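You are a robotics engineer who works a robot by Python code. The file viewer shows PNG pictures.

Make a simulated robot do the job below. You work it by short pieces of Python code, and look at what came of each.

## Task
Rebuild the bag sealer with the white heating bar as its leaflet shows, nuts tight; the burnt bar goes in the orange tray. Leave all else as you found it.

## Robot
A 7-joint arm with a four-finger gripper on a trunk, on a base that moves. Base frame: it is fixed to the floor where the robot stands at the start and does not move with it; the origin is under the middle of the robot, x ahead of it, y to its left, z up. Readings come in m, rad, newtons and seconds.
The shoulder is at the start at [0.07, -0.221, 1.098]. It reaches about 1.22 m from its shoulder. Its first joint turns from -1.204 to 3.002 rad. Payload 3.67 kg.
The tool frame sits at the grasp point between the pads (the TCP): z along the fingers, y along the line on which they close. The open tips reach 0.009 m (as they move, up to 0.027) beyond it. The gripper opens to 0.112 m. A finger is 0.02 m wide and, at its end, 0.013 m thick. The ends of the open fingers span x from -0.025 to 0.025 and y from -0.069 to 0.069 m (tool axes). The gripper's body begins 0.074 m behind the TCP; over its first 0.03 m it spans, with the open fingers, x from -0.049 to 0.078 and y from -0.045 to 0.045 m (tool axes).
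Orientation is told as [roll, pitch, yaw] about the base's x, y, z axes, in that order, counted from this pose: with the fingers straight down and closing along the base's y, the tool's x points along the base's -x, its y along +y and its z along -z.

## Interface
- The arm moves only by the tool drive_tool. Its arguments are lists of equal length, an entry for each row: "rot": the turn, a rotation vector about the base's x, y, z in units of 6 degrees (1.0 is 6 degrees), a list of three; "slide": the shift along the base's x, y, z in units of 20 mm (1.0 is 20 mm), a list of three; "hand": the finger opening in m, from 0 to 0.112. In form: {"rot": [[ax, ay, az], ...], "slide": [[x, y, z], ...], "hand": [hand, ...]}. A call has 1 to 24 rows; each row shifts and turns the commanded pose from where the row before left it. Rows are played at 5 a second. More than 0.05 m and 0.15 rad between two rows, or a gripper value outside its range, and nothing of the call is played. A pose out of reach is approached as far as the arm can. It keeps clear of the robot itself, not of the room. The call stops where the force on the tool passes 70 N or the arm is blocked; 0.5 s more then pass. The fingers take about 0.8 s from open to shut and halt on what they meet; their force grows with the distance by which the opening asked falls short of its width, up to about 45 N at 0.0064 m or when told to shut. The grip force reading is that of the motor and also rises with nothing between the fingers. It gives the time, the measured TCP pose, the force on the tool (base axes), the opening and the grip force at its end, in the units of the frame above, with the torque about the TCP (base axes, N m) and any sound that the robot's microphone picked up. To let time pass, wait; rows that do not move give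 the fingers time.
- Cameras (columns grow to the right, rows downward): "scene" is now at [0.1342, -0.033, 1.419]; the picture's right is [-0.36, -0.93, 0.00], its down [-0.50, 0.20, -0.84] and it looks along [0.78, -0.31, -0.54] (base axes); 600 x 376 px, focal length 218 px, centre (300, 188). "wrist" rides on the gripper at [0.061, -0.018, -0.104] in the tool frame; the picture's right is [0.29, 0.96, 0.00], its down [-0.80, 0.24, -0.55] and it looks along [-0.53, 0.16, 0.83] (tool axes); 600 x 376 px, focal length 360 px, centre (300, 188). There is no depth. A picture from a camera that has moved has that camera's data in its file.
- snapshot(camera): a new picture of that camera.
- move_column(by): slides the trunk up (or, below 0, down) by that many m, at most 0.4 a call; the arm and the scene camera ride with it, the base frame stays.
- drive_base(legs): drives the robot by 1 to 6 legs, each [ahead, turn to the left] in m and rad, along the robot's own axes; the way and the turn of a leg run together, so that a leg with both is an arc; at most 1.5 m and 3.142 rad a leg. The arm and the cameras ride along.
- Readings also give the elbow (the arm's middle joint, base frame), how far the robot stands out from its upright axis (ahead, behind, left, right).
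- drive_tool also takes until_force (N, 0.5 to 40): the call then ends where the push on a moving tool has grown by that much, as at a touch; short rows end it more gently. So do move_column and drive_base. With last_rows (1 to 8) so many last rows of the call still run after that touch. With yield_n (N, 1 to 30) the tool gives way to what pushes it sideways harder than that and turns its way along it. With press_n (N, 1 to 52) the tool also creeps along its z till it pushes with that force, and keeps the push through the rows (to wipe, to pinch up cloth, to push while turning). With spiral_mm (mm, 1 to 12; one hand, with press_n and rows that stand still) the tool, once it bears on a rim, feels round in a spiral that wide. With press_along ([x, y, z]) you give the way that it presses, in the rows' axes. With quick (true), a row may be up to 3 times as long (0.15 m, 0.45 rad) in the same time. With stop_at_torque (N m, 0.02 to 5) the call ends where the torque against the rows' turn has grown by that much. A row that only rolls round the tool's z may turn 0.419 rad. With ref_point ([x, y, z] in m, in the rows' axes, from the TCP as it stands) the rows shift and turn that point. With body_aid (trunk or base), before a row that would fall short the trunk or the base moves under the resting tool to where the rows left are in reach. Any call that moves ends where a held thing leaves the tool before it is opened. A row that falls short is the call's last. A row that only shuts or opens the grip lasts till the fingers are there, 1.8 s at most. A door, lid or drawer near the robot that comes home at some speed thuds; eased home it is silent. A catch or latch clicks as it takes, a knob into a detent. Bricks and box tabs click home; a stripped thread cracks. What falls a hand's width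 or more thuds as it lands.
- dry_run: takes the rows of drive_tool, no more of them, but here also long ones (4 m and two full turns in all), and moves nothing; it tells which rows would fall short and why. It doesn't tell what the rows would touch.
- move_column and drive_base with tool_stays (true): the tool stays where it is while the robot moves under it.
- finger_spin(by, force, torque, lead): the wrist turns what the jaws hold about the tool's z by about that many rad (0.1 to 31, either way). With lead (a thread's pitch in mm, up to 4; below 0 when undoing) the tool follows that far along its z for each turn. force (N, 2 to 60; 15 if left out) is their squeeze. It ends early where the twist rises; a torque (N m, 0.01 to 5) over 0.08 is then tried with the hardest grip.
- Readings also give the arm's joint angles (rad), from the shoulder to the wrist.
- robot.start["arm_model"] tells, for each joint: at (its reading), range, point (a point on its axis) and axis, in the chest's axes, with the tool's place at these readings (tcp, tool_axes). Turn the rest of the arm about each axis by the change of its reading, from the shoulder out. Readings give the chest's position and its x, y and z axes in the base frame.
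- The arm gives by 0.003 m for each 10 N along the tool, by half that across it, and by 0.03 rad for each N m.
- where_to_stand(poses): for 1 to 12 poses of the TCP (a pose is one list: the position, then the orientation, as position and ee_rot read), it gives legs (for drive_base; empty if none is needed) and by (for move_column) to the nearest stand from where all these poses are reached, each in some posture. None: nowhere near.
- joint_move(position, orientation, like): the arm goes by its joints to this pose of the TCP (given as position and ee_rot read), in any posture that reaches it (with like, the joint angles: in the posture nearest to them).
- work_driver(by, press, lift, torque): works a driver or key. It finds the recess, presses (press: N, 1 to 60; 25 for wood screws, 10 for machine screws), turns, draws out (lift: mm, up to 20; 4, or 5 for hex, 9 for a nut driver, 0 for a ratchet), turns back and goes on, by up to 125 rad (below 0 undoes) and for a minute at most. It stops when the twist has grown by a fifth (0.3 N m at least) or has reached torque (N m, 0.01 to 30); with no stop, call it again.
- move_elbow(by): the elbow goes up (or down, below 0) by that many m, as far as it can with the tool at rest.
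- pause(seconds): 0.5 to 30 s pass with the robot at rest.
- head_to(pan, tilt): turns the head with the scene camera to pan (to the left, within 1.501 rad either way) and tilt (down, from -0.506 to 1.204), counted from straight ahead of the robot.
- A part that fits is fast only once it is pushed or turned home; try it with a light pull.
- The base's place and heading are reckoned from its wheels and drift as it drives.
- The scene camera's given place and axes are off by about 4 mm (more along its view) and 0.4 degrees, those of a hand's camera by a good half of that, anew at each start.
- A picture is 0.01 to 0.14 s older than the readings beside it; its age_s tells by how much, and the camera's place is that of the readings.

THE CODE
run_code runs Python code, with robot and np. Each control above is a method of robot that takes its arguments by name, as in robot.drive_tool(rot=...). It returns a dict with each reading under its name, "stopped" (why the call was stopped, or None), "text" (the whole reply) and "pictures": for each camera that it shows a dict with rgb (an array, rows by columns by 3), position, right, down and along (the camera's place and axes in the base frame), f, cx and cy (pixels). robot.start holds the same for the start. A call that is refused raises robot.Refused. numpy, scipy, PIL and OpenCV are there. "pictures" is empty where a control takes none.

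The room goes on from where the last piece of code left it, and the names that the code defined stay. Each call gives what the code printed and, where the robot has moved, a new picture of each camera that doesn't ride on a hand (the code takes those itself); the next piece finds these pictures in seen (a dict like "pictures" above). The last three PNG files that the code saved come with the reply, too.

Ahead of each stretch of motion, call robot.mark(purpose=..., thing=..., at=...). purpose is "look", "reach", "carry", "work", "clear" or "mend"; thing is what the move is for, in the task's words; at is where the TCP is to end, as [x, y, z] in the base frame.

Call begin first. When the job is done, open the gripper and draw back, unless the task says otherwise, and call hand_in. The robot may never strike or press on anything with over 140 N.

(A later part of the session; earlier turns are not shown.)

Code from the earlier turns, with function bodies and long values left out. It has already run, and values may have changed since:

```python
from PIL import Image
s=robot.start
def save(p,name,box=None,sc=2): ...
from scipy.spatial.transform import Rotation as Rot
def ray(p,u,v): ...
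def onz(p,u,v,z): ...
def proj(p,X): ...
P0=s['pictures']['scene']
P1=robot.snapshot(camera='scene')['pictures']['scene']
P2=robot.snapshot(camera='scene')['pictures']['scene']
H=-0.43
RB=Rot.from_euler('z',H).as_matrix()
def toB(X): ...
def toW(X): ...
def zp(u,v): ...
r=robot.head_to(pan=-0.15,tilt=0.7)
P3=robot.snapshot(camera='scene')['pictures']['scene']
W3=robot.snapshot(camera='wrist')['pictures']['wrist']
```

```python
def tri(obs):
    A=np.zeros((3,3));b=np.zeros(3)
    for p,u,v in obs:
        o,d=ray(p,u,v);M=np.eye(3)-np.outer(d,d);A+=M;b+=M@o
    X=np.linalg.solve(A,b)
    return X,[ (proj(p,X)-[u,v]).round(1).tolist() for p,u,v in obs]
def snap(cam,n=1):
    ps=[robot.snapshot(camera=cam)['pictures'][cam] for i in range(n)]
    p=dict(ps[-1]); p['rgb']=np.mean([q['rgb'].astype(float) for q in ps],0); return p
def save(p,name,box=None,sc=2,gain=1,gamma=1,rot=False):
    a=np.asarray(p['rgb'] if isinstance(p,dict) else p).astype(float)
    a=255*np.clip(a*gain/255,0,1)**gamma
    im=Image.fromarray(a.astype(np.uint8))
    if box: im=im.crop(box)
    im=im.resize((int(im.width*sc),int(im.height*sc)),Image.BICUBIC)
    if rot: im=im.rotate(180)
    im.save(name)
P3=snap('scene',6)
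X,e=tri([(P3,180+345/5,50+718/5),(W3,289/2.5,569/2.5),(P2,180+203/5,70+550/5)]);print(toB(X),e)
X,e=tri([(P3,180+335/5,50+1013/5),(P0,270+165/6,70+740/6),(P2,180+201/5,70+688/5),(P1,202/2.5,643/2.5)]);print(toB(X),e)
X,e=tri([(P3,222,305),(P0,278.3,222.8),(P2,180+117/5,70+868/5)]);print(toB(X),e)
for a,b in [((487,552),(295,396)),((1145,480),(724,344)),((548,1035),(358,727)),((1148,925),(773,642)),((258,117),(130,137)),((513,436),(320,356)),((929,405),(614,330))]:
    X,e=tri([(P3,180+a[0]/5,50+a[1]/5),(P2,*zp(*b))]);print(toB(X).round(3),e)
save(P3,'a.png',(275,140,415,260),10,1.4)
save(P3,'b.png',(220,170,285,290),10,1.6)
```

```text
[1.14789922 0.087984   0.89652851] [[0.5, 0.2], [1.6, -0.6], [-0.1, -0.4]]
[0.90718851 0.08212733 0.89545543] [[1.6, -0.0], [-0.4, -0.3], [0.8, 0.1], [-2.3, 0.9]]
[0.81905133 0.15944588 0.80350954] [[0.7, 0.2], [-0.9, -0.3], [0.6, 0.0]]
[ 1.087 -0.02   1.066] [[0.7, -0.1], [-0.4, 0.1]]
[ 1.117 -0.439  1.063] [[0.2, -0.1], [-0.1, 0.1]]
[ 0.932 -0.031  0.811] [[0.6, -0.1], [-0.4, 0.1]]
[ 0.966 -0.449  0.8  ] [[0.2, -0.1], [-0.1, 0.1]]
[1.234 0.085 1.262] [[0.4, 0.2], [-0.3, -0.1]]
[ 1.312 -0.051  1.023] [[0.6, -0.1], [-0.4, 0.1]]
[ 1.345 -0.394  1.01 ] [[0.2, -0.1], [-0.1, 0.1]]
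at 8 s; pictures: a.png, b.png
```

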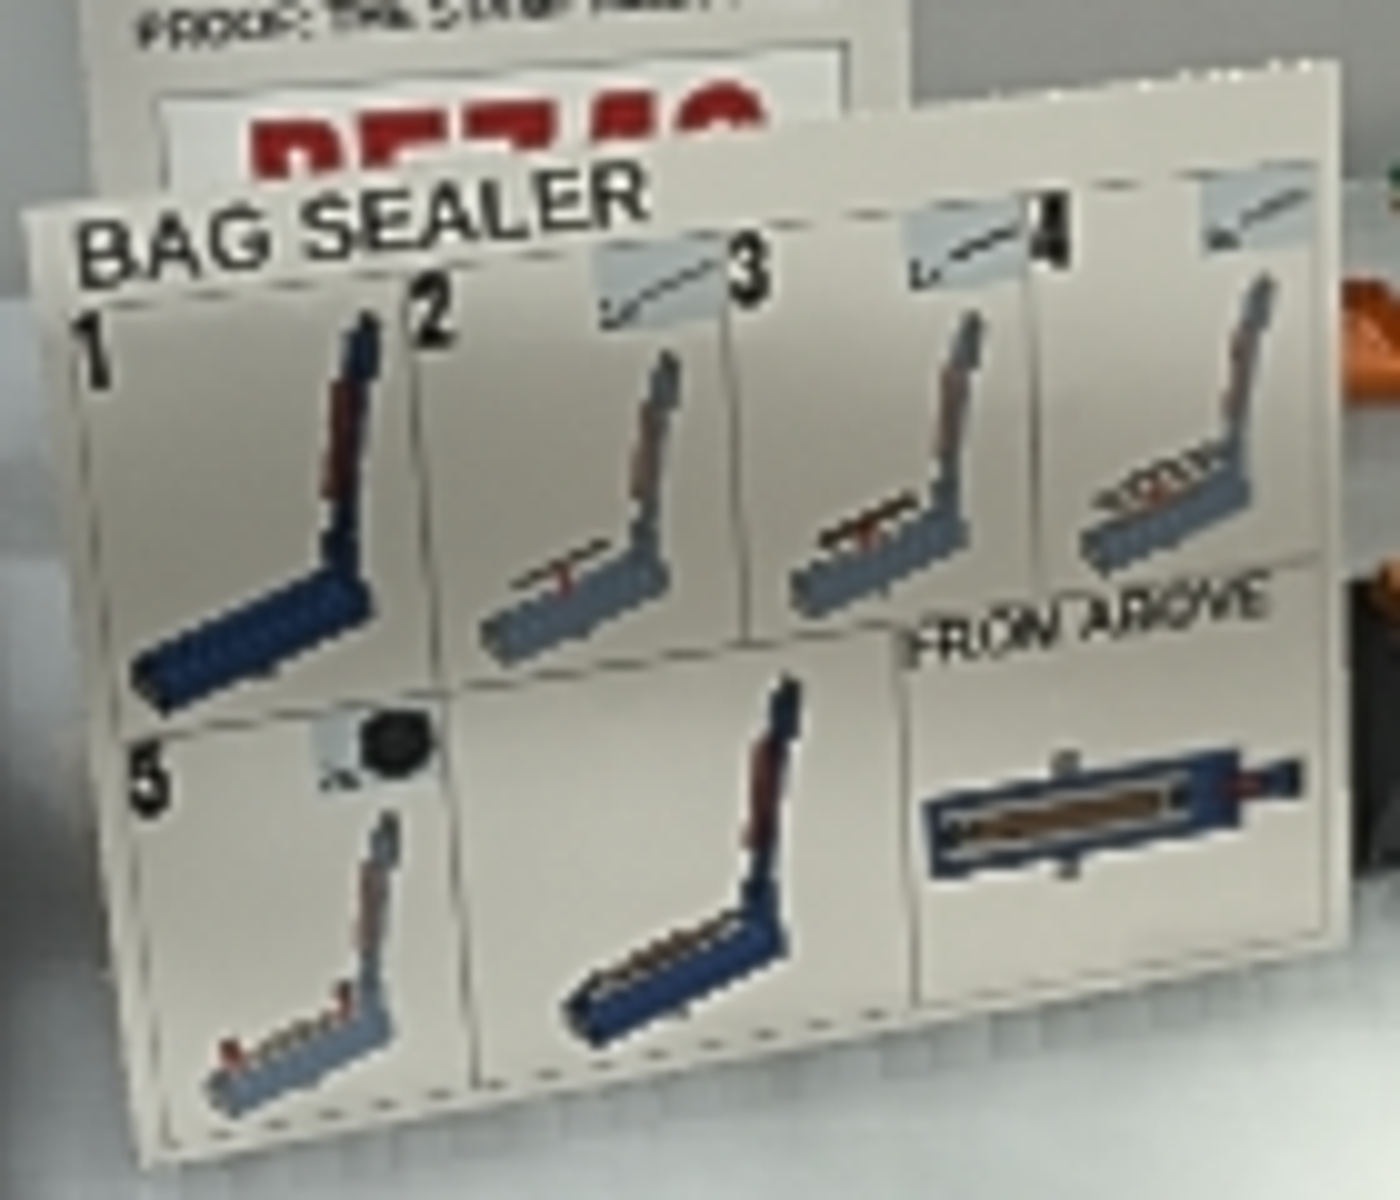

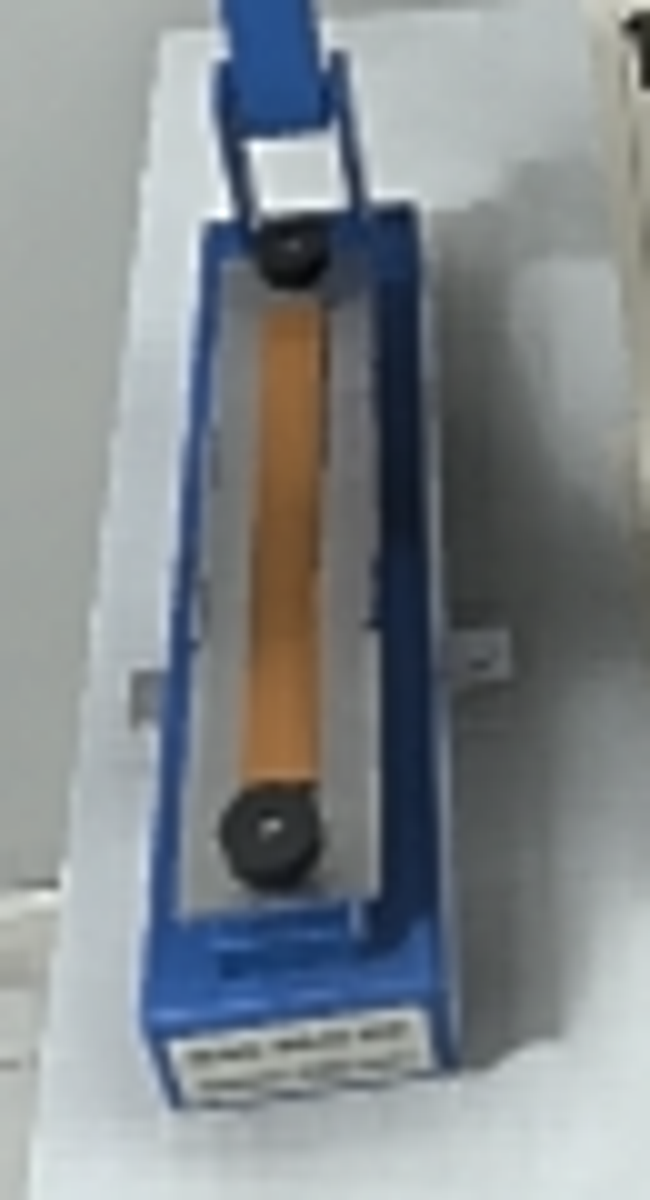

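```python
R0=np.diag([-1.,1,-1])
last=r
def poseB(r=None):
    r=r or last
    return toB(r['position']), RB.T@Rot.from_euler('xyz',r['ee_rot']).as_matrix()
def ori(yaw=0,pitch=0,roll=0):  # degrees, bench frame
    return Rot.from_euler('xyz',[roll,pitch,yaw],degrees=True).as_matrix()
hand_cmd=0.112
def plan(wps,v=0.18,w=0.65,blend=0.03,start=None,h0=None,tail=0):
    p,R=start or poseB(); h=hand_cmd if h0 is None else h0
    Ps=[np.array(p)];Rs=[R];Hs=[h]
    for q in wps:
        Ps.append(np.array(q[0],float)); Rs.append(Rs[-1] if q[1] is None else (ori(q[1]) if np.isscalar(q[1]) else q[1])); Hs.append(Hs[-1] if len(q)<3 or q[2] is None else q[2])
    rv=[Rot.from_matrix(Rs[i+1]@Rs[i].T).as_rotvec() for i in range(len(wps))]
    vs=[(q[3] if len(q)>3 else v) for q in wps]
    T=[max(np.linalg.norm(Ps[i+1]-Ps[i])/vs[i],np.linalg.norm(rv[i])/w,0.05) for i in range(len(wps))]
    cT=np.r_[0,np.cumsum(T)]; cr=np.vstack([np.zeros(3),np.cumsum(rv,0)])
    sm=0.3
    n=max(1,int(np.ceil((cT[-1]+sm)/0.2-0.01)))
    def at(t):
        t=np.clip(t,0,cT[-1]);i=min(np.searchsorted(cT,t,'right')-1,len(T)-1);f=(t-cT[i])/T[i]
        return Ps[i]+f*(Ps[i+1]-Ps[i]),Rot.from_rotvec(rv[i]*f).as_matrix()@Rs[i],Hs[i]+f*(Hs[i+1]-Hs[i])
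    rot=[];sl=[];hd=[];pp,Rp=Ps[0],Rs[0]
    for k in range(1,n+1):
        t=k/n*(cT[-1]+sm); S=[at(x) for x in np.linspace(t-sm,t,9)]
        pk=np.mean([x[0] for x in S],0);Rk=Rot.from_matrix(np.array([x[1] for x in S])).mean().as_matrix();hk=np.mean([x[2] for x in S])
        sl.append((toW(pk-pp)/0.02).tolist());rot.append((toW(Rot.from_matrix(Rk@Rp.T).as_rotvec())/np.radians(6)).tolist());hd.append(float(np.clip(round(hk,5),0,0.112)));pp,Rp=pk,Rk
    for k in range(tail): sl.append([0,0,0]);rot.append([0,0,0]);hd.append(hd[-1])
    return dict(rot=rot,slide=sl,hand=hd)
def show(r):
    p,R=poseB(r)
    print('t',r['time'],'pB',p.round(4),'rpy',Rot.from_matrix(R).as_euler('xyz',degrees=True).round(2),'F',toB(r['force']).round(1),'T',toB(r['ft_torque']).round(2),'grip',r['grip_width'],r['gripper_force'],'stop',r['stopped'])
    print('  q',r['joint angles'],'elbow',toB(r['elbow']).round(2),{k:v for k,v in r.items() if k not in s and k!='pictures'})
def go(wps,v=0.18,w=0.65,tail=0,**kw):
    global last,hand_cmd
    rows=plan(wps,v,w,tail=tail);n=len(rows['hand'])
    for i in range(0,n,24):
        last=robot.drive_tool(**{k:x[i:i+24] for k,x in rows.items()},**kw)
        hand_cmd=rows['hand'][min(i+24,n)-1]
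        if last['stopped']:break
    show(last);return last
def dry(wps,start=None):
    rows=plan(wps,0.6,2.0,start=start);r=robot.dry_run(**rows);print(r['text'])
def grip(h,n=1):
    global last,hand_cmd
    last=robot.drive_tool(rot=[[0,0,0]]*n,slide=[[0,0,0]]*n,hand=[h]*n);hand_cmd=h;show(last);return last
def mark(pu,th,pB): robot.mark(purpose=pu,thing=th,at=[float(x) for x in toW(pB)])
dry([([0.909,0.084,0.99],0,0.08),([0.909,0.084,0.9],0),([1.148,0.088,0.9],0)])
mark('reach','front nut',[0.909,0.084,0.905])
go([([0.905,0.095,1.0],0,0.09)])
W4=snap('wrist',4);P4=snap('scene',4)
save(W4,'a.png',None,2.5,1.3,0.8)
```

```text
every row is in reach
t 11.0 pB [0.9064 0.0955 1.0016] rpy [-0.11  0.29  0.  ] F [-0.1  1.1  0.5] T [-0.03 -0.    0.02] grip 0.0892 0.1 stop None
  q [2.758, -0.031, 0.721, 2.161, -0.354, -0.705, 0.976] elbow [ 0.71 -0.17  1.57] {"joints allow a turn about the tool's z of": [1.047, -4.712]}
at 11 s; pictures: scene, a.png
```

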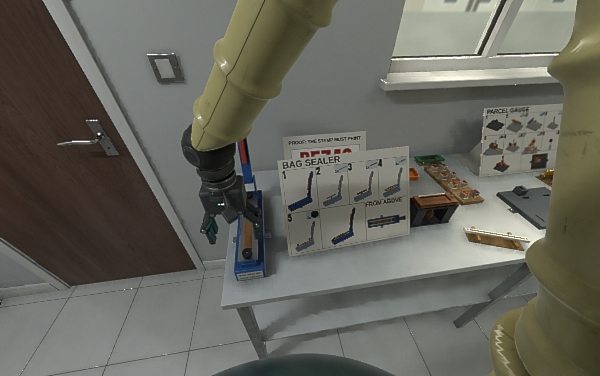

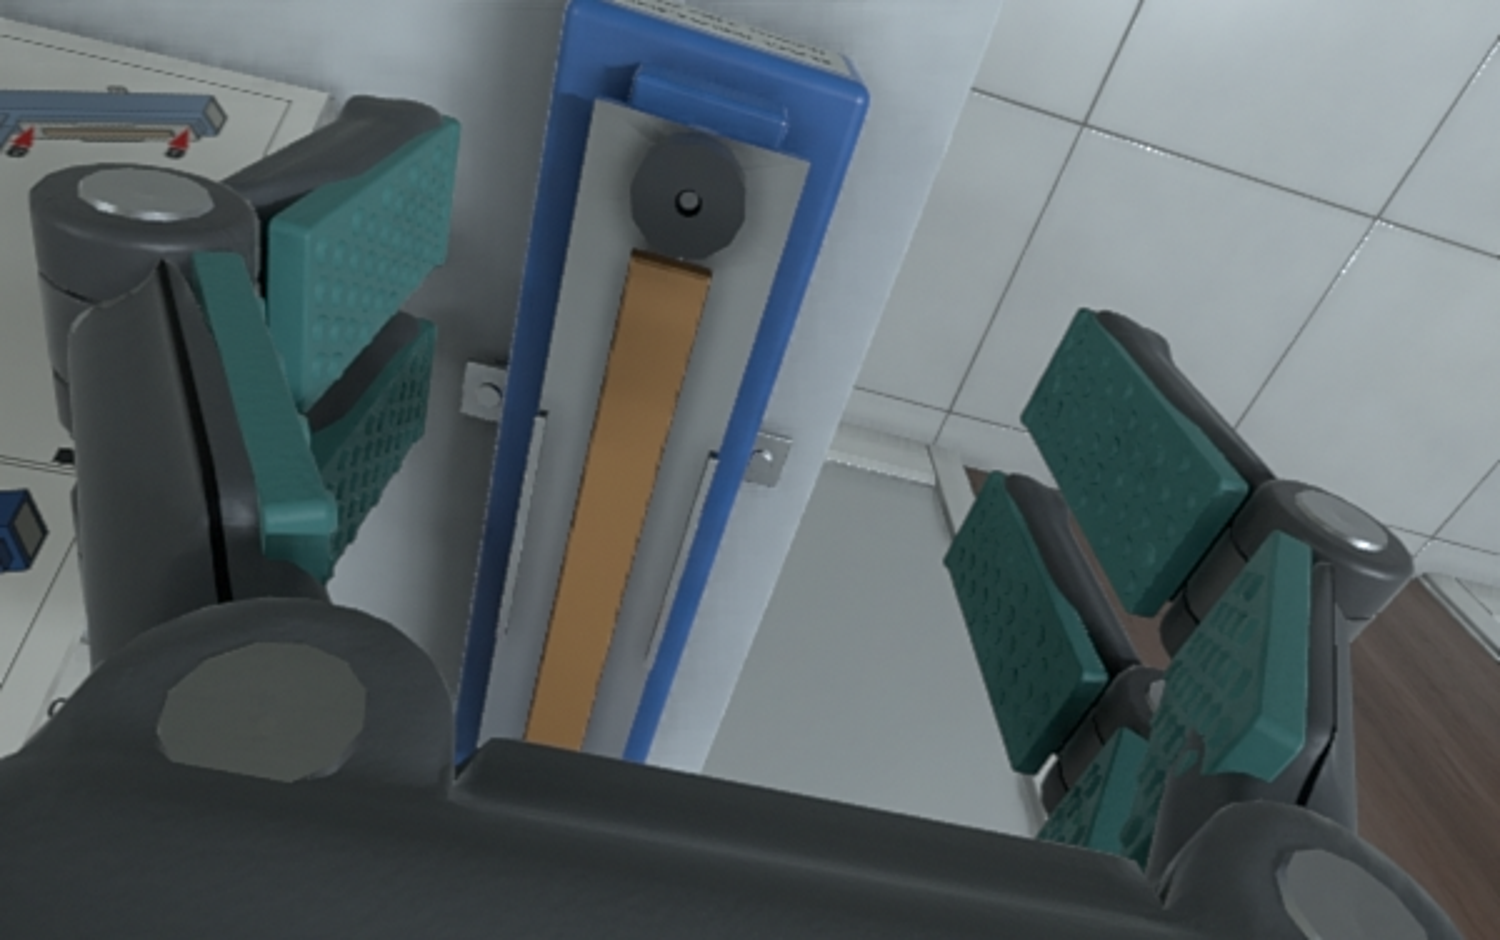

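```python
from PIL import ImageDraw
def zoom(p,name,box,sc=8,gain=1.3,gamma=0.8,pts=None,step=10):
    a=255*np.clip(np.asarray(p['rgb']).astype(float)*gain/255,0,1)**gamma
    im=Image.fromarray(a.astype(np.uint8)).crop(box);im=im.resize((int(im.width*sc),int(im.height*sc)),Image.BICUBIC)
    d=ImageDraw.Draw(im)
    for u in range(-(-box[0]//step)*step,box[2],step):
        d.line([((u-box[0])*sc,0),((u-box[0])*sc,8)],fill='yellow');d.text(((u-box[0])*sc+2,8),str(u),fill='yellow')
    for v in range(-(-box[1]//step)*step,box[3],step):
        d.line([(0,(v-box[1])*sc),(8,(v-box[1])*sc)],fill='yellow');d.text((10,(v-box[1])*sc-4),str(v),fill='yellow')
    for X in (pts or []):
        X=np.array(X)
        uv=(proj(p,toW(X))-np.array(box[:2]))*sc
        if X.ndim==1: d.ellipse([uv[0]-2.5,uv[1]-2.5,uv[0]+2.5,uv[1]+2.5],fill='red')
        else: d.line([tuple(x) for x in uv],fill='red')
    im.save(name)
def triB(obs):
    X,e=tri(obs);print(toB(X).round(4),e);return toB(X)
def onzB(p,u,v,z): return toB(onz(p,u,v,z))
for a,b in [((283,25),(634,251)),((353,45),(712,270)),((385,220),(713,458)),((500,272),(763,458)),((524,252),(793,437))]:
    triB([(W3,a[0]/2.5,a[1]/2.5),(W4,b[0]/2.5,b[1]/2.5)])
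triB([(W4,688/2.5,203/2.5),(P3,220+27.1,170+82.6)])
zoom(W4,'a.png',(205,0,355,130),9)
zoom(W3,'b.png',(80,0,220,130),9,2.0)
zoom(W3,'c.png',(80,150,220,270),9,2.0)
```

```text
[0.9334 0.0717 0.8779] [[0.2, -0.4], [-0.3, 0.5]]
[0.9333 0.0927 0.8758] [[0.1, -0.3], [-0.3, 0.4]]
[0.988  0.1083 0.8793] [[-0.0, -0.0], [-0.0, 0.0]]
[1.0308 0.1379 0.8018] [[0.0, -0.1], [-0.1, 0.1]]
[1.0187 0.1466 0.8005] [[-0.0, -0.0], [-0.0, 0.0]]
[0.9115 0.0843 0.8916] [[4.6, -0.7], [1.0, -0.5]]
at 11 s; pictures: a.png, b.png, c.png
```

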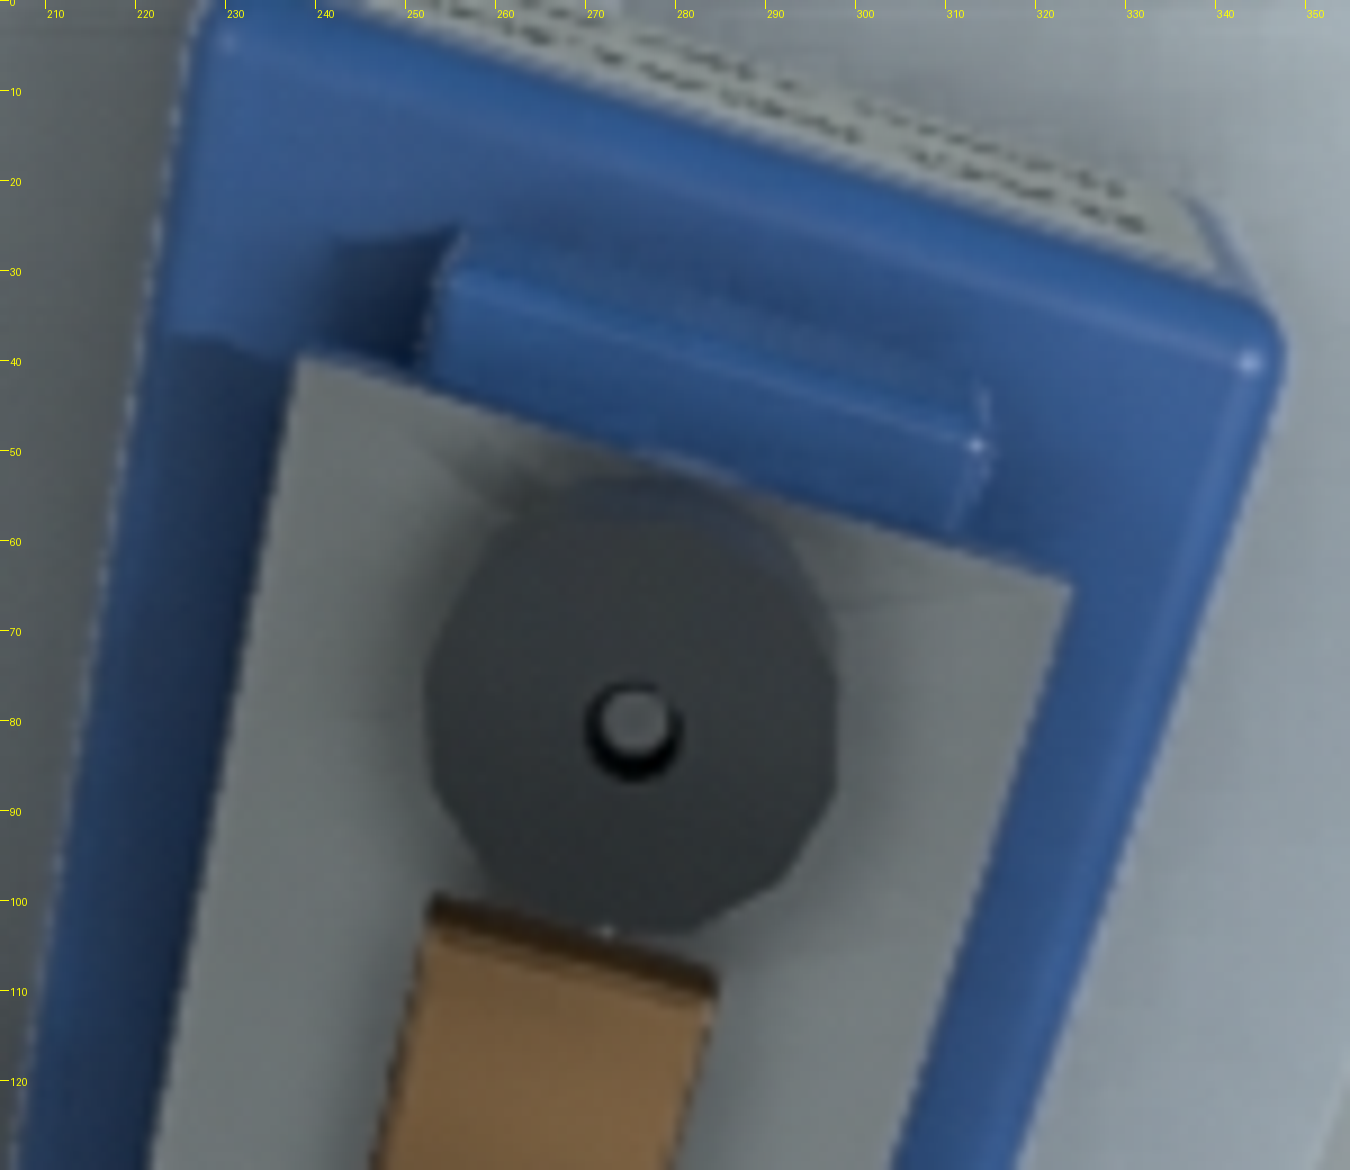

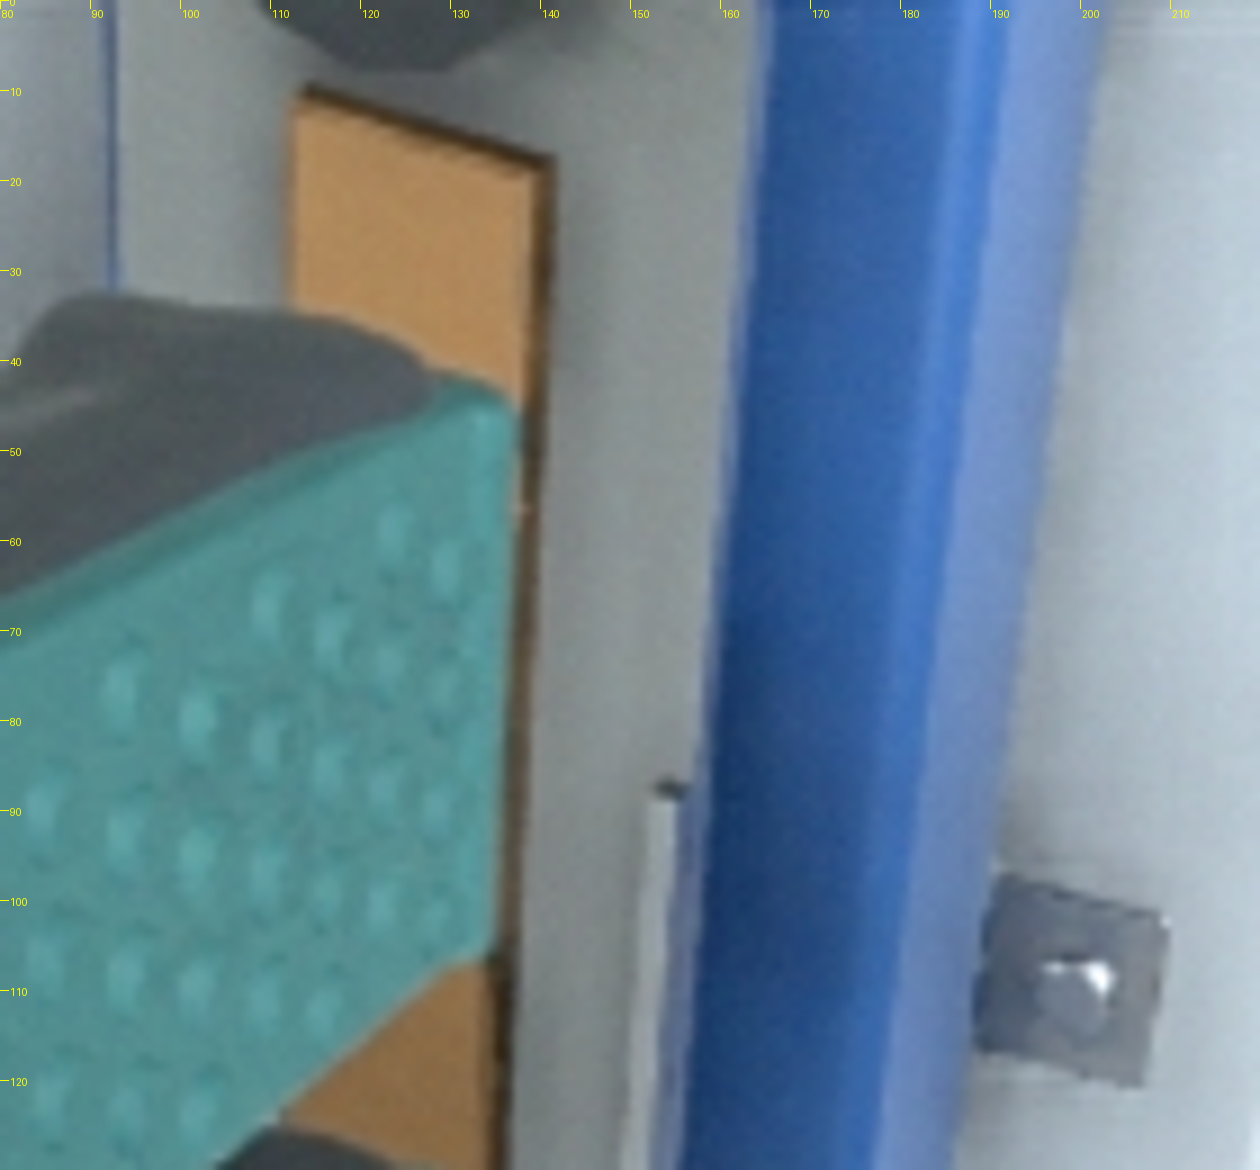

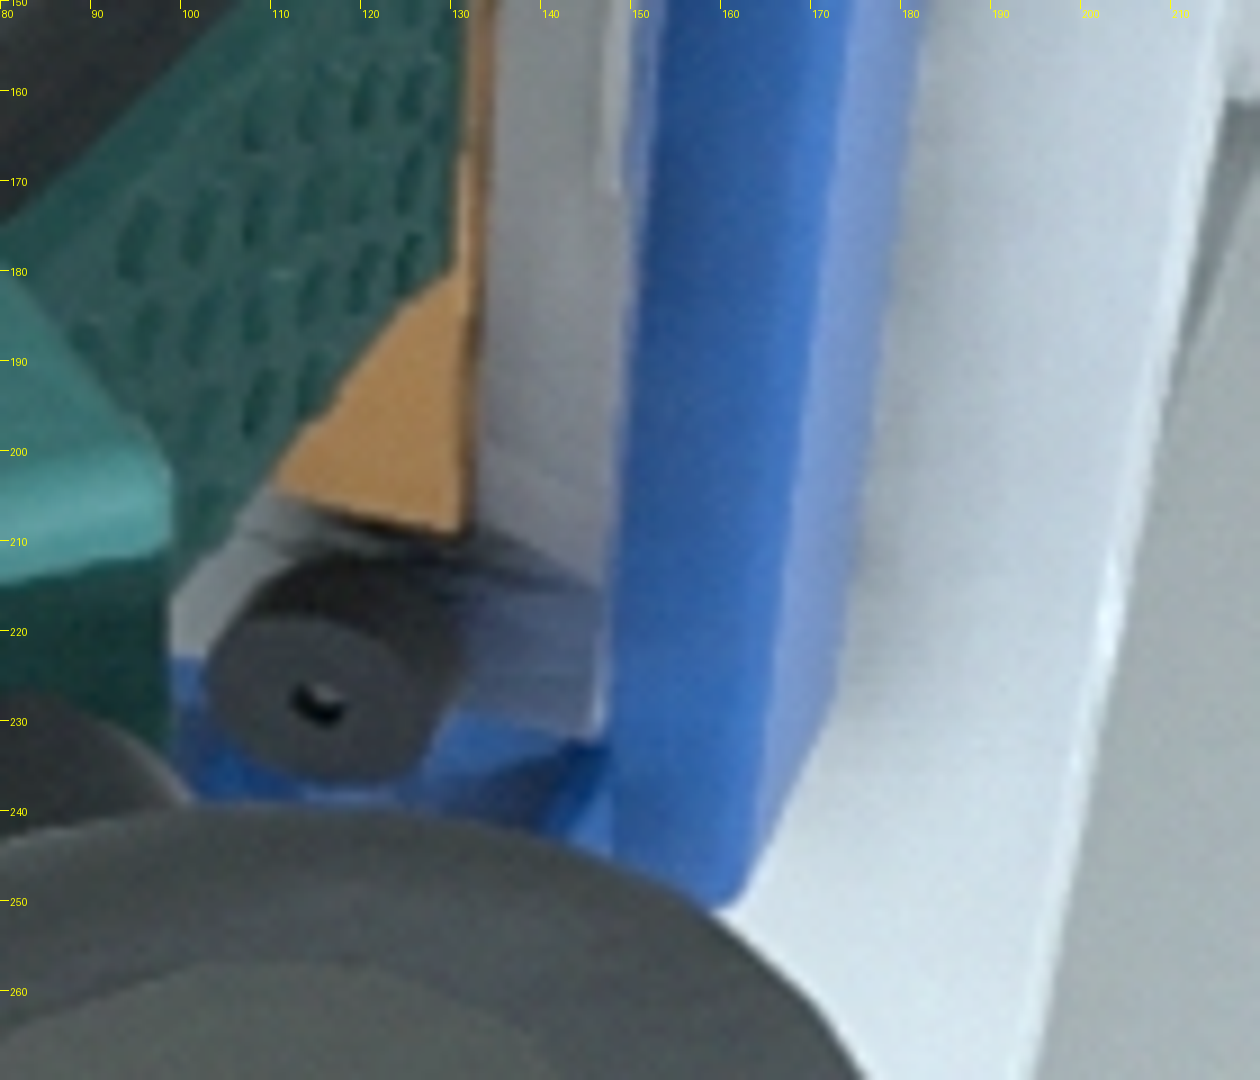

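```python
def intool(p,r,u,v,y):
    o,d=ray(p,u,v);R=Rot.from_euler('xyz',r['ee_rot']).as_matrix()@R0
    o=R.T@(o-np.array(r['position']));d=R.T@d
    return (o+d*(y-o[1])/d[1]).round(4)
W0=s['pictures']['wrist']
for uv in [(137,44),(135,106),(132,131),(131,180)]: print(intool(W0,s,*uv,-0.056))
for uv in [(470,143),(442,187),(430,209),(407,245)]: print(intool(W0,s,*uv,0.056))
r4=last
for uv in [(460,120),(447,262),(435,322),(425,430)]: print(intool(W4,r4,uv[0]/2.5,uv[1]/2.5,-0.0446))
for uv in [(1084,309),(1021,419),(996,473),(944,560)]: print(intool(W4,r4,uv[0]/2.5,uv[1]/2.5,0.0446))
for z in (0.888,0.892): print(onzB(W4,275.3,81,z),onzB(W4,252,78,z),onzB(W4,298,85,z),onzB(W3,115.2,228,z))
print(onzB(W4,238,39.5,.874),onzB(W4,324.3,65,.874),onzB(W3,146,232,.874),onzB(W3,164,0,.874))
triB([(W3,112.5,11.2),(W4,252.3,102.5)]);triB([(W3,139.3,19.5),(W4,284,111)])
go([([0.911,0.083,0.94],0,0.045)],v=0.12)
r5=last;W5=snap('wrist',4)
zoom(W5,'a.png',(0,0,600,376),2.5,step=50)
```

```text
[ 0.0266 -0.056   0.0022]
[ 0.0075 -0.056   0.0031]
[-0.0006 -0.056   0.0016]
[-0.0206 -0.056   0.0028]
[0.0231 0.056  0.0129]
[0.0032 0.056  0.0131]
[-0.0071  0.056   0.0121]
[-0.0276  0.056   0.0123]
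[ 0.026  -0.0446  0.0113]
[ 0.0066 -0.0446  0.0133]
[-0.0013 -0.0446  0.0105]
[-0.0202 -0.0446  0.0119]
[0.0229 0.0446 0.0207]
[0.0026 0.0446 0.0217]
[-0.0073  0.0446  0.0204]
[-0.028   0.0446  0.0219]
[0.91366427 0.08191933 0.888     ] [0.91594455 0.06804991 0.888     ] [0.91205375 0.09573982 0.888     ] [1.15848824 0.08267494 0.888     ]
[0.91243074 0.08184046 0.892     ] [0.91466902 0.06822657 0.892     ] [0.9108499  0.09540631 0.892     ] [1.15447658 0.08421973 0.892     ]
[0.90013905 0.05428791 0.874     ] [0.89940419 0.10911602 0.874     ] [1.16810943 0.1118844  0.874     ] [0.91524253 0.1084298  0.874     ]
[0.9346 0.0712 0.8784] [[0.0, -0.1], [-0.1, 0.1]]
[0.9341 0.0925 0.8795] [[0.1, -0.3], [-0.2, 0.3]]
t 12.4 pB [0.9111 0.0826 0.9386] rpy [ 0.11 -0.52  0.06] F [ 0.1 -0.7  0.1] T [ 0.    0.04 -0.01] grip 0.0452 0.0 stop None
  q [2.688, -0.089, 0.661, 2.201, -0.41, -0.555, 0.998] elbow [ 0.74 -0.15  1.55] {"joints allow a turn about the tool's z of": [1.047, -4.712]}
at 12 s; pictures: scene, a.png
```

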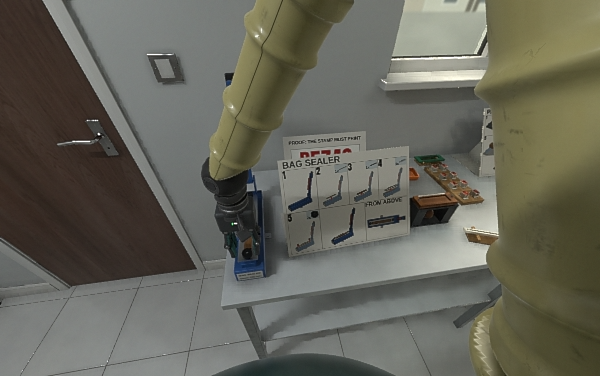

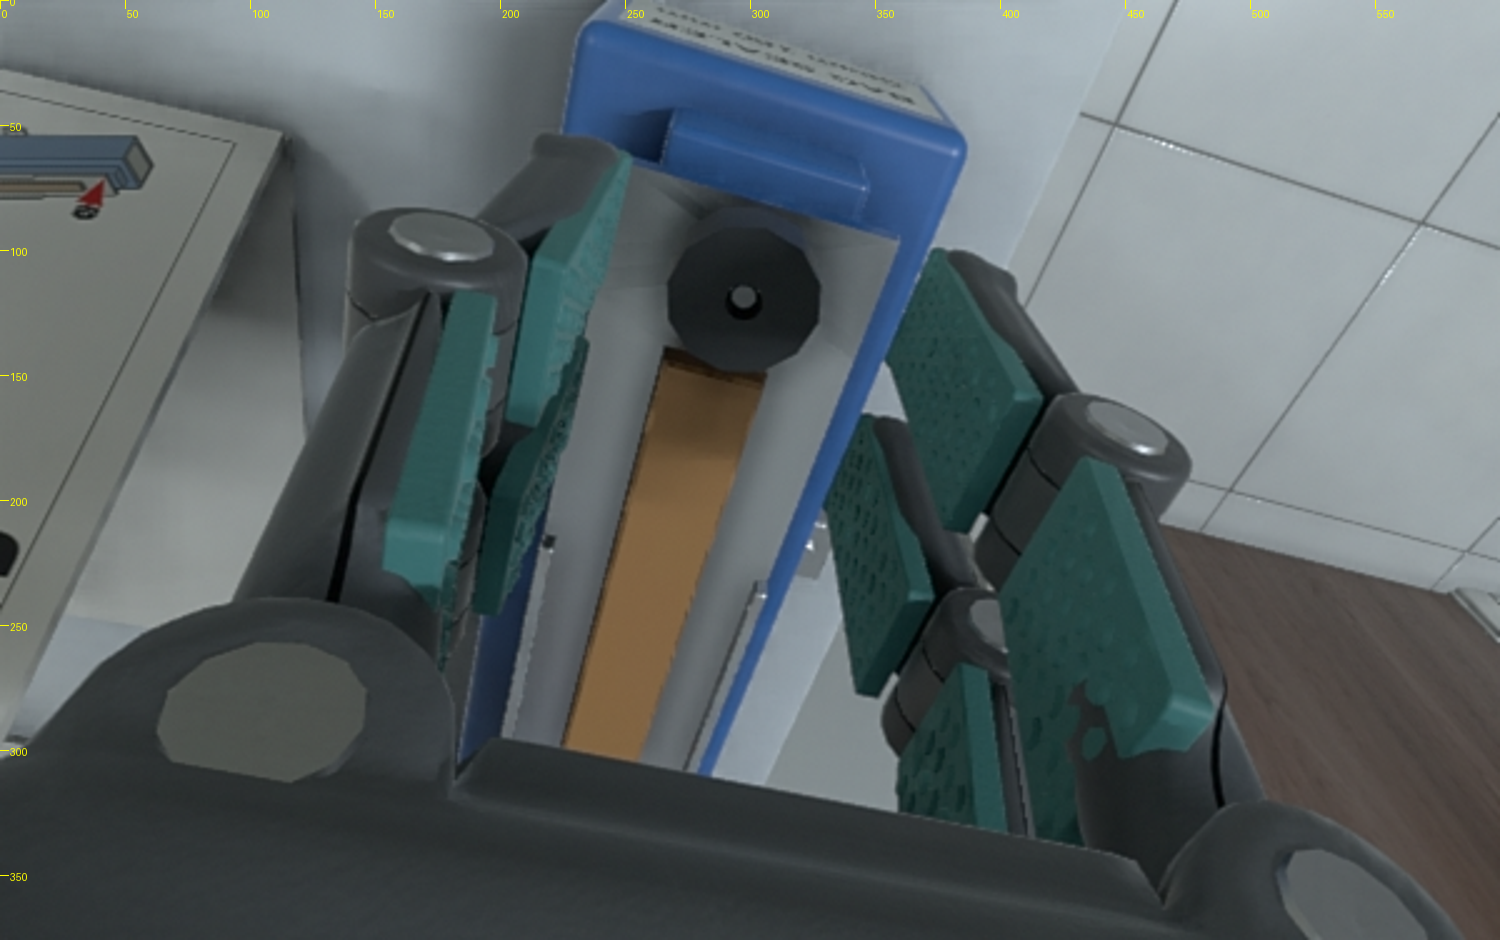

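```python
from scipy.optimize import least_squares
def toolR(r): return Rot.from_euler('xyz',r['ee_rot']).as_matrix()@R0
for p,rr in [(W0,s),(W4,r4),(W5,r5)]:
    R=toolR(rr);print((R.T@(p['position']-np.array(rr['position']))).round(4),(R.T@p['right']).round(4),(R.T@p['down']).round(4),(R.T@p['along']).round(4))
R=toolR(r5);C0=R.T@(W5['position']-np.array(r5['position']));A0=np.stack([R.T@W5[k] for k in('right','down','along')],1)
zoom(W5,'a.png',(215,45,395,215),7)
zoom(W0,'b.png',(70,20,170,200),7,2.2)
zoom(W0,'c.png',(395,130,515,260),8,2.2)
```

```text
[ 0.061  -0.0189 -0.1033] [0.2895 0.9572 0.0012] [-0.7967  0.2416 -0.554 ] [-0.5306  0.1594  0.8325]
[ 0.0602 -0.018  -0.1032] [2.873e-01 9.578e-01 5.000e-04] [-0.7976  0.2395 -0.5537] [-0.5304  0.1586  0.8327]
[ 0.0603 -0.0178 -0.1038] [2.880e-01 9.576e-01 6.000e-04] [-0.7979  0.2404 -0.5527] [-0.5294  0.1586  0.8333]
at 12 s; pictures: a.png, b.png, c.png
```

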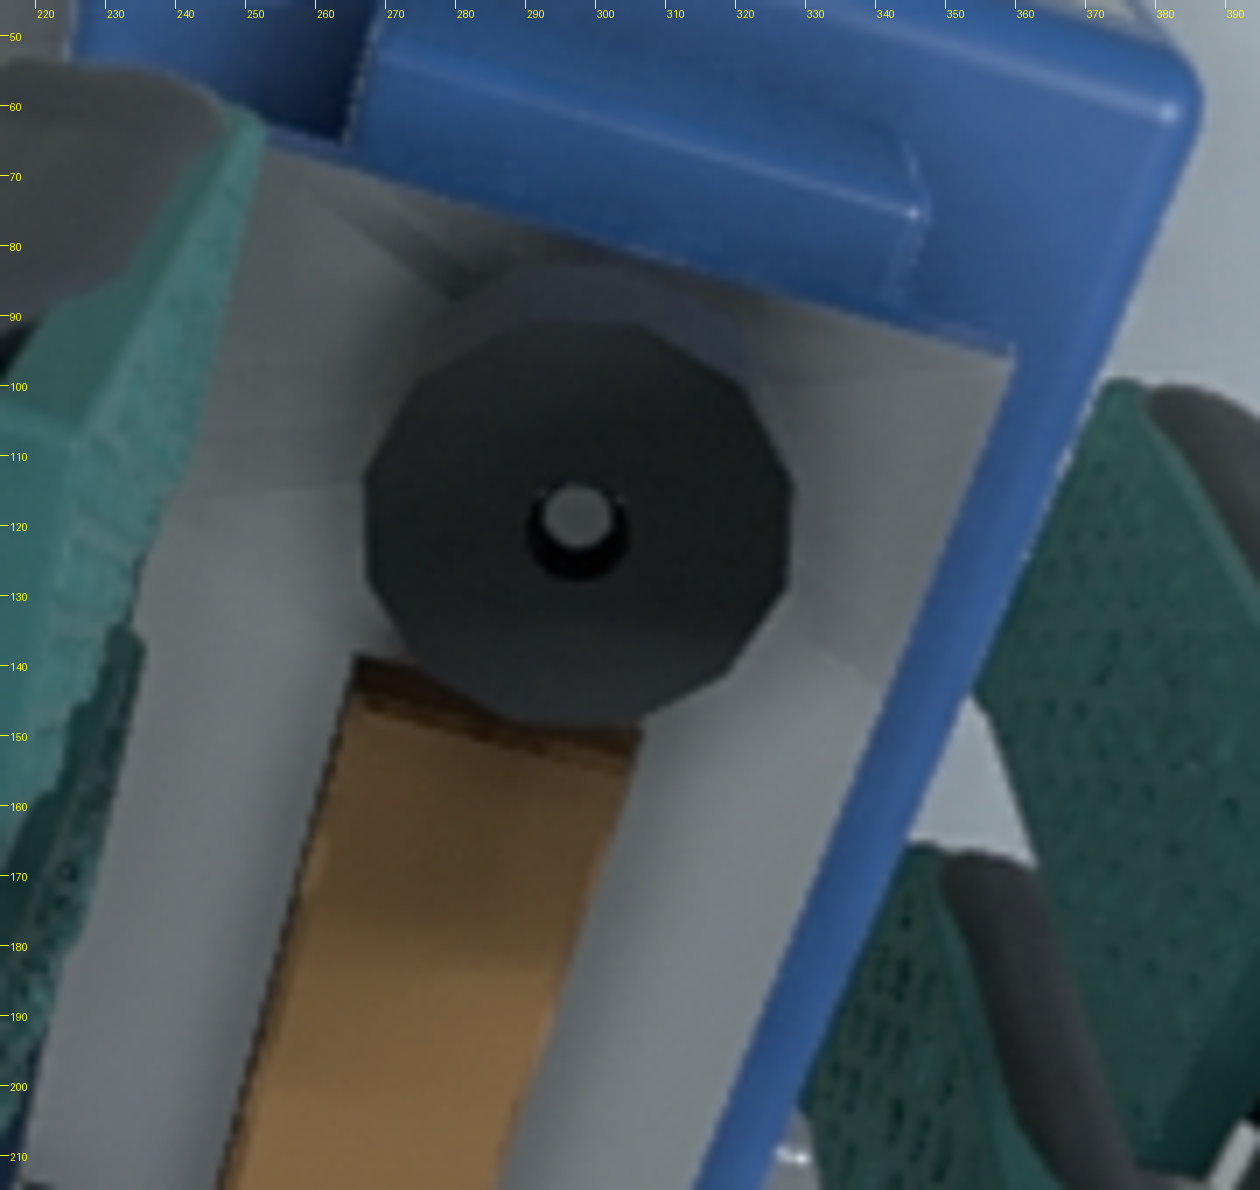

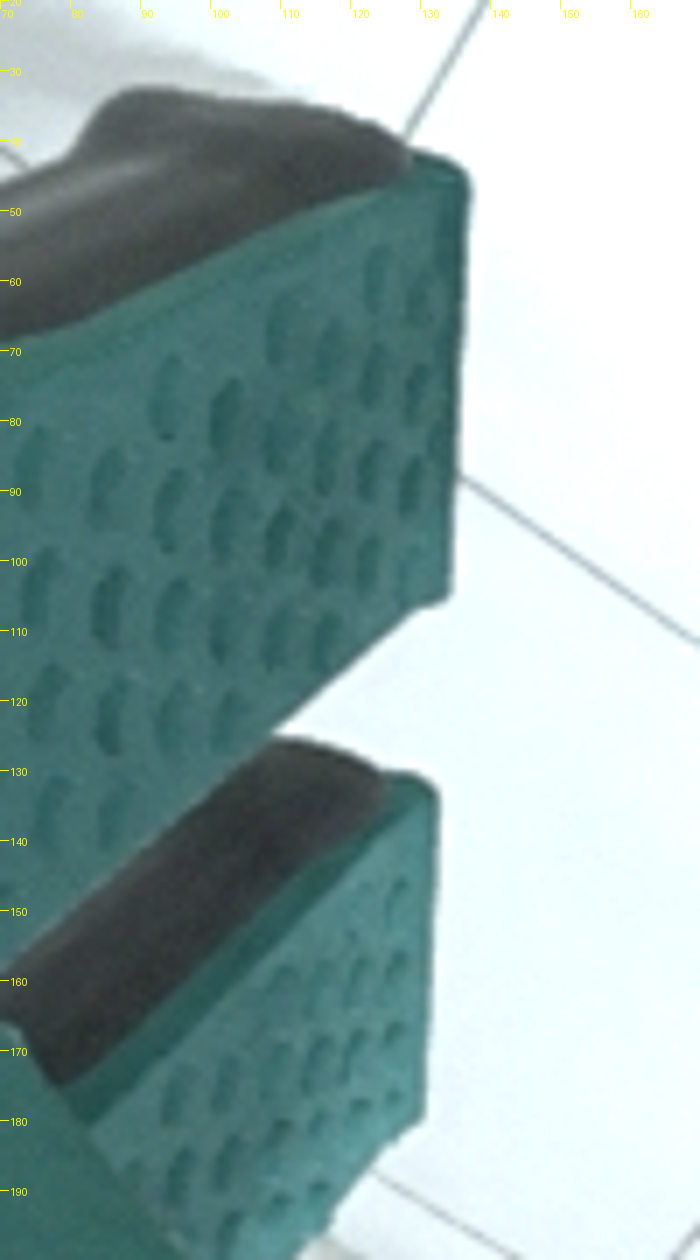

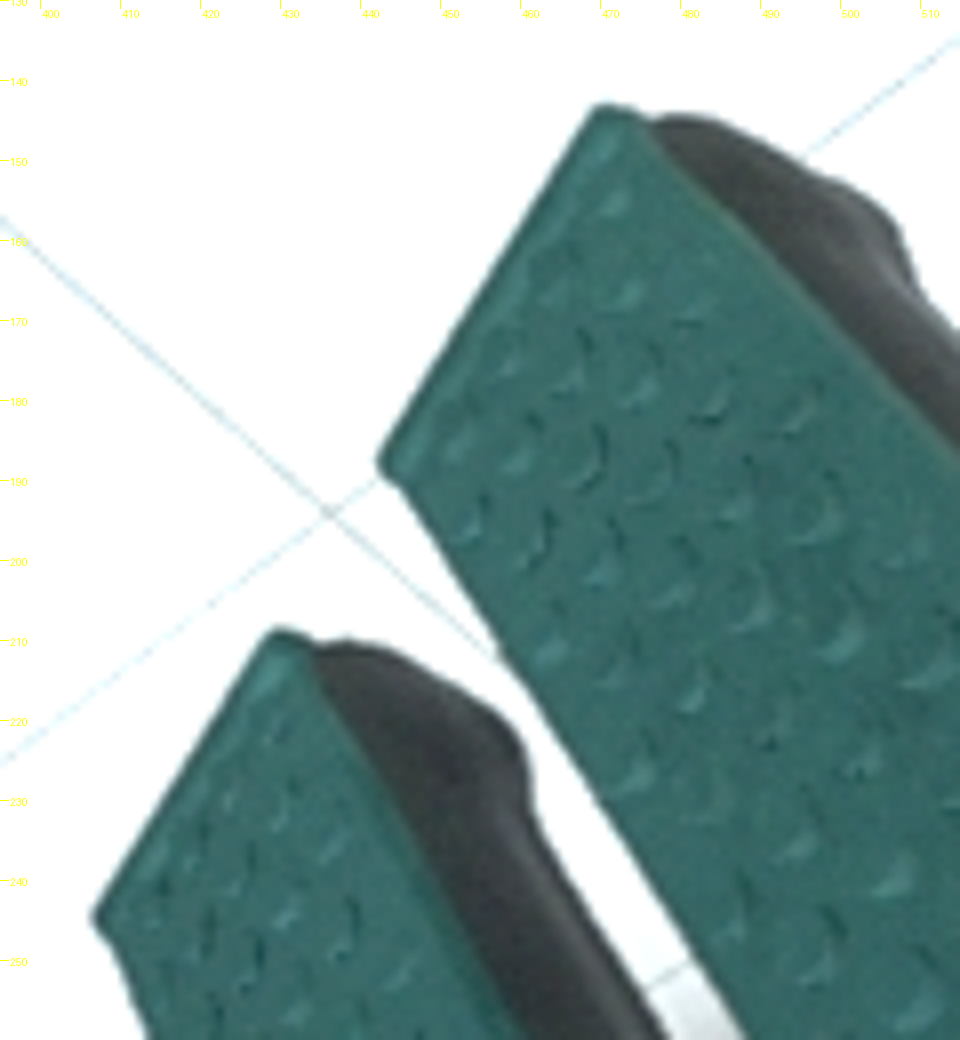

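```python
C0=np.array([0.0607,-0.0183,-0.1036])
A0=Rot.from_matrix(np.array([[0.2883,0.9575,0.0005],[-0.7974,0.2405,-0.5535],[-0.5301,0.1589,0.8328]]).T).as_matrix()
FO=[(0,0.1119,-1,[(137.2,43.5),(134.5,105.7),(132.8,131),(130.6,180.3)]),(0,0.1119,1,[(469.2,142.3),(441.5,187.6),(429,207.8),(406,245)]),
(1,0.0892,-1,[(184,48),(178.8,104.8),(174.3,128.8),(170,173)]),(1,0.0892,1,[(433.2,123.2),(408,167.6),(397.8,188.6),(377.2,224)]),
(2,0.0452,-1,[(253.3,61.5),None,(236,135.5),None]),(2,0.0452,1,[(373,98.6),(353.8,143.5),(344.5,164.8),(329,202)])]
def cproj(x,X):
    A=A0@Rot.from_rotvec(x[3:6]).as_matrix();d=A.T@(np.array(X)-C0-x[:3]);return np.array([300+359.9*d[0]/d[2],188+359.9*d[1]/d[2]])
def fres(x):
    o=[]
    for i,w,sg,uvs in FO:
        for xx,uv in zip([x[9],x[10],-x[10],-x[9]],uvs):
            if uv: o+=list((cproj(x,[xx,sg*(w/2+x[11]),x[6+i]])-uv)/0.7)
    return np.r_[o,x[:3]/0.0025,x[3:6]/0.004,(x[6]-0.0087)/0.0007,x[11]/0.001]
f=least_squares(fres,np.r_[np.zeros(6),0.009,0.017,0.025,0.0245,0.0045,0]);print(f.x.round(4),np.abs(f.fun).max(),f.cost)
cal=f.x[:6].copy()
def fix(p):
    A=np.stack([p[k] for k in('right','down','along')],1);R=A@A0.T
    q=dict(p);q['position']=p['position']+R@cal[:3];A2=A@Rot.from_rotvec(cal[3:6]).as_matrix()
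    q['right'],q['down'],q['along']=A2.T;q['tcp']=toB(p['position']-R@C0);q['R']=RB.T@R;return q
w3,w4,w5=fix(W3),fix(W4),fix(W5)
print('cover corners');triB([(w3,112.5,11.2),(w4,252.3,102.5),(w5,264.5,143.5)]);triB([(w3,139.3,19.5),(w4,284,111),(w5,305,155)])
print('frame corner');triB([(w4,324.3,65),(w5,359.8,96)])
print('nut');triB([(w4,275.3,81.2),(w5,297.5,120.7)])
print('foot');triB([(w3,209.8,101.2),(w4,317.3,174.8)])
for z in (0.888,0.89,0.892): print(onzB(w5,297.5,120.7,z).round(4),onzB(w4,275.3,81.2,z).round(4),onzB(w3,115.2,228,z).round(4))
V=np.array([onzB(w5,215+a/7,45+b/7,0.89) for a,b in [(364,482),(415,382),(518,322),(640,322),(742,382),(794,485),(789,590),(727,678),(368,585)]])
c=onzB(w5,297.5,120.7,0.89);print(np.linalg.norm(V-c,axis=1).round(4),np.degrees(np.arctan2(*(V-c)[:,1::-1].T)).round(0))
```

```text
[ 0.0009  0.0016 -0.001   0.0001  0.0013 -0.0007  0.0088  0.0182  0.0263
  0.025   0.0049  0.0004] 1.7193877165492009 10.254083739437817
cover corners
[0.9338 0.0731 0.8794] [[-0.1, -0.1], [-0.1, 0.3], [0.1, -0.3]]
[0.9332 0.0944 0.8809] [[-0.1, -0.2], [-0.2, 0.7], [0.2, -0.6]]
frame corner
[0.8984 0.111  0.8748] [[0.1, -0.1], [-0.2, 0.1]]
nut
[0.9113 0.0837 0.8939] [[0.1, -0.1], [-0.2, 0.1]]
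foot
[1.0183 0.1489 0.8006] [[0.1, -0.2], [-0.1, 0.2]]
[0.9137 0.0844 0.888 ] [0.9131 0.0838 0.888 ] [1.1585 0.0845 0.888 ]
[0.9128 0.0842 0.89  ] [0.9125 0.0837 0.89  ] [1.1565 0.0853 0.89  ]
[0.912 0.084 0.892] [0.9119 0.0837 0.892 ] [1.1545 0.086  0.892 ]
[0.0141 0.0142 0.0143 0.0143 0.0144 0.0143 0.0146 0.0147 0.0144] [ -87. -118. -148. -179.  151.  119.   90.   60.  -57.]
at 12 s; pictures: none, as the robot has not moved
```

```python
def wsnap(n=3): return fix(snap('wrist',n))
N1=np.array([0.9117,0.0839])
go([([*N1,0.906],0,0.038)],v=0.08)
w6=wsnap();print(w6['tcp'].round(4))
mark('work','front nut',[*N1,0.91])
last=robot.finger_spin(by=-31,force=20,torque=0.8,lead=-1.0)
print(last['text']);show(last)
w7=wsnap();print(w7['tcp'].round(4))
zoom(w6,'a.png',(0,0,600,376),2,step=50);zoom(w7,'b.png',(0,0,600,376),2,step=50)
```

```text
t 13.6 pB [0.9099 0.0843 0.9064] rpy [ 0.11 -0.11  0.06] F [-0.2  0.5  0.1] T [ 0.    0.   -0.01] grip 0.039 0.0 stop None
  q [2.644, -0.129, 0.635, 2.203, -0.415, -0.496, 1.0] elbow [ 0.76 -0.13  1.53] {"joints allow a turn about the tool's z of": [0.873, -4.712]}
[0.9107 0.0829 0.9062]
time: 20.1
position: [0.8619, -0.3024, 0.9061]
ee_rot: [-0.011, 0.006, -0.297]
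force: [0.6, 0.3, -0.1]
mean force: [0.03, 0.36, 0.26]
ft_torque: [0.05, 0.04, -0.01]
grip_width: 0.0351
gripper_force: 0.0
joint angles: [2.634, -0.12, 0.648, 2.197, -0.45, -0.518, 0.904]
elbow: [0.6393, -0.4383, 1.529]
trunk travel left (down, up): [-0.545, 0.295]
robot x, y, heading: [0.3772, -0.171, -0.418]
stands out: [0.561, 0.28, 0.3, 0.3]
chest position: [0.3814, -0.1703, 1.0974]
chest axes: [[0.9128, -0.4084, -0.0002], [0.4084, 0.9128, 0.0002], [0.0001, -0.0003, 1.0]]
head pan, tilt: [-0.15, 0.7]
fingers rolled: -0.105
strokes: 2
stopped: the twist at the wrist rose to the torque asked for
t 20.1 pB [0.9095 0.0844 0.9061] rpy [-0.63  0.34  7.62] F [ 0.4  0.5 -0.1] T [ 0.03  0.06 -0.01] grip 0.0351 0.0 stop the twist at the wrist rose to the torque asked for
  q [2.634, -0.12, 0.648, 2.197, -0.45, -0.518, 0.904] elbow [ 0.76 -0.13  1.53] {'mean force': [0.03, 0.36, 0.26], 'fingers rolled': -0.105, 'strokes': 2}
[0.911  0.0831 0.9062]
at 20 s; pictures: scene, a.png, b.png
```

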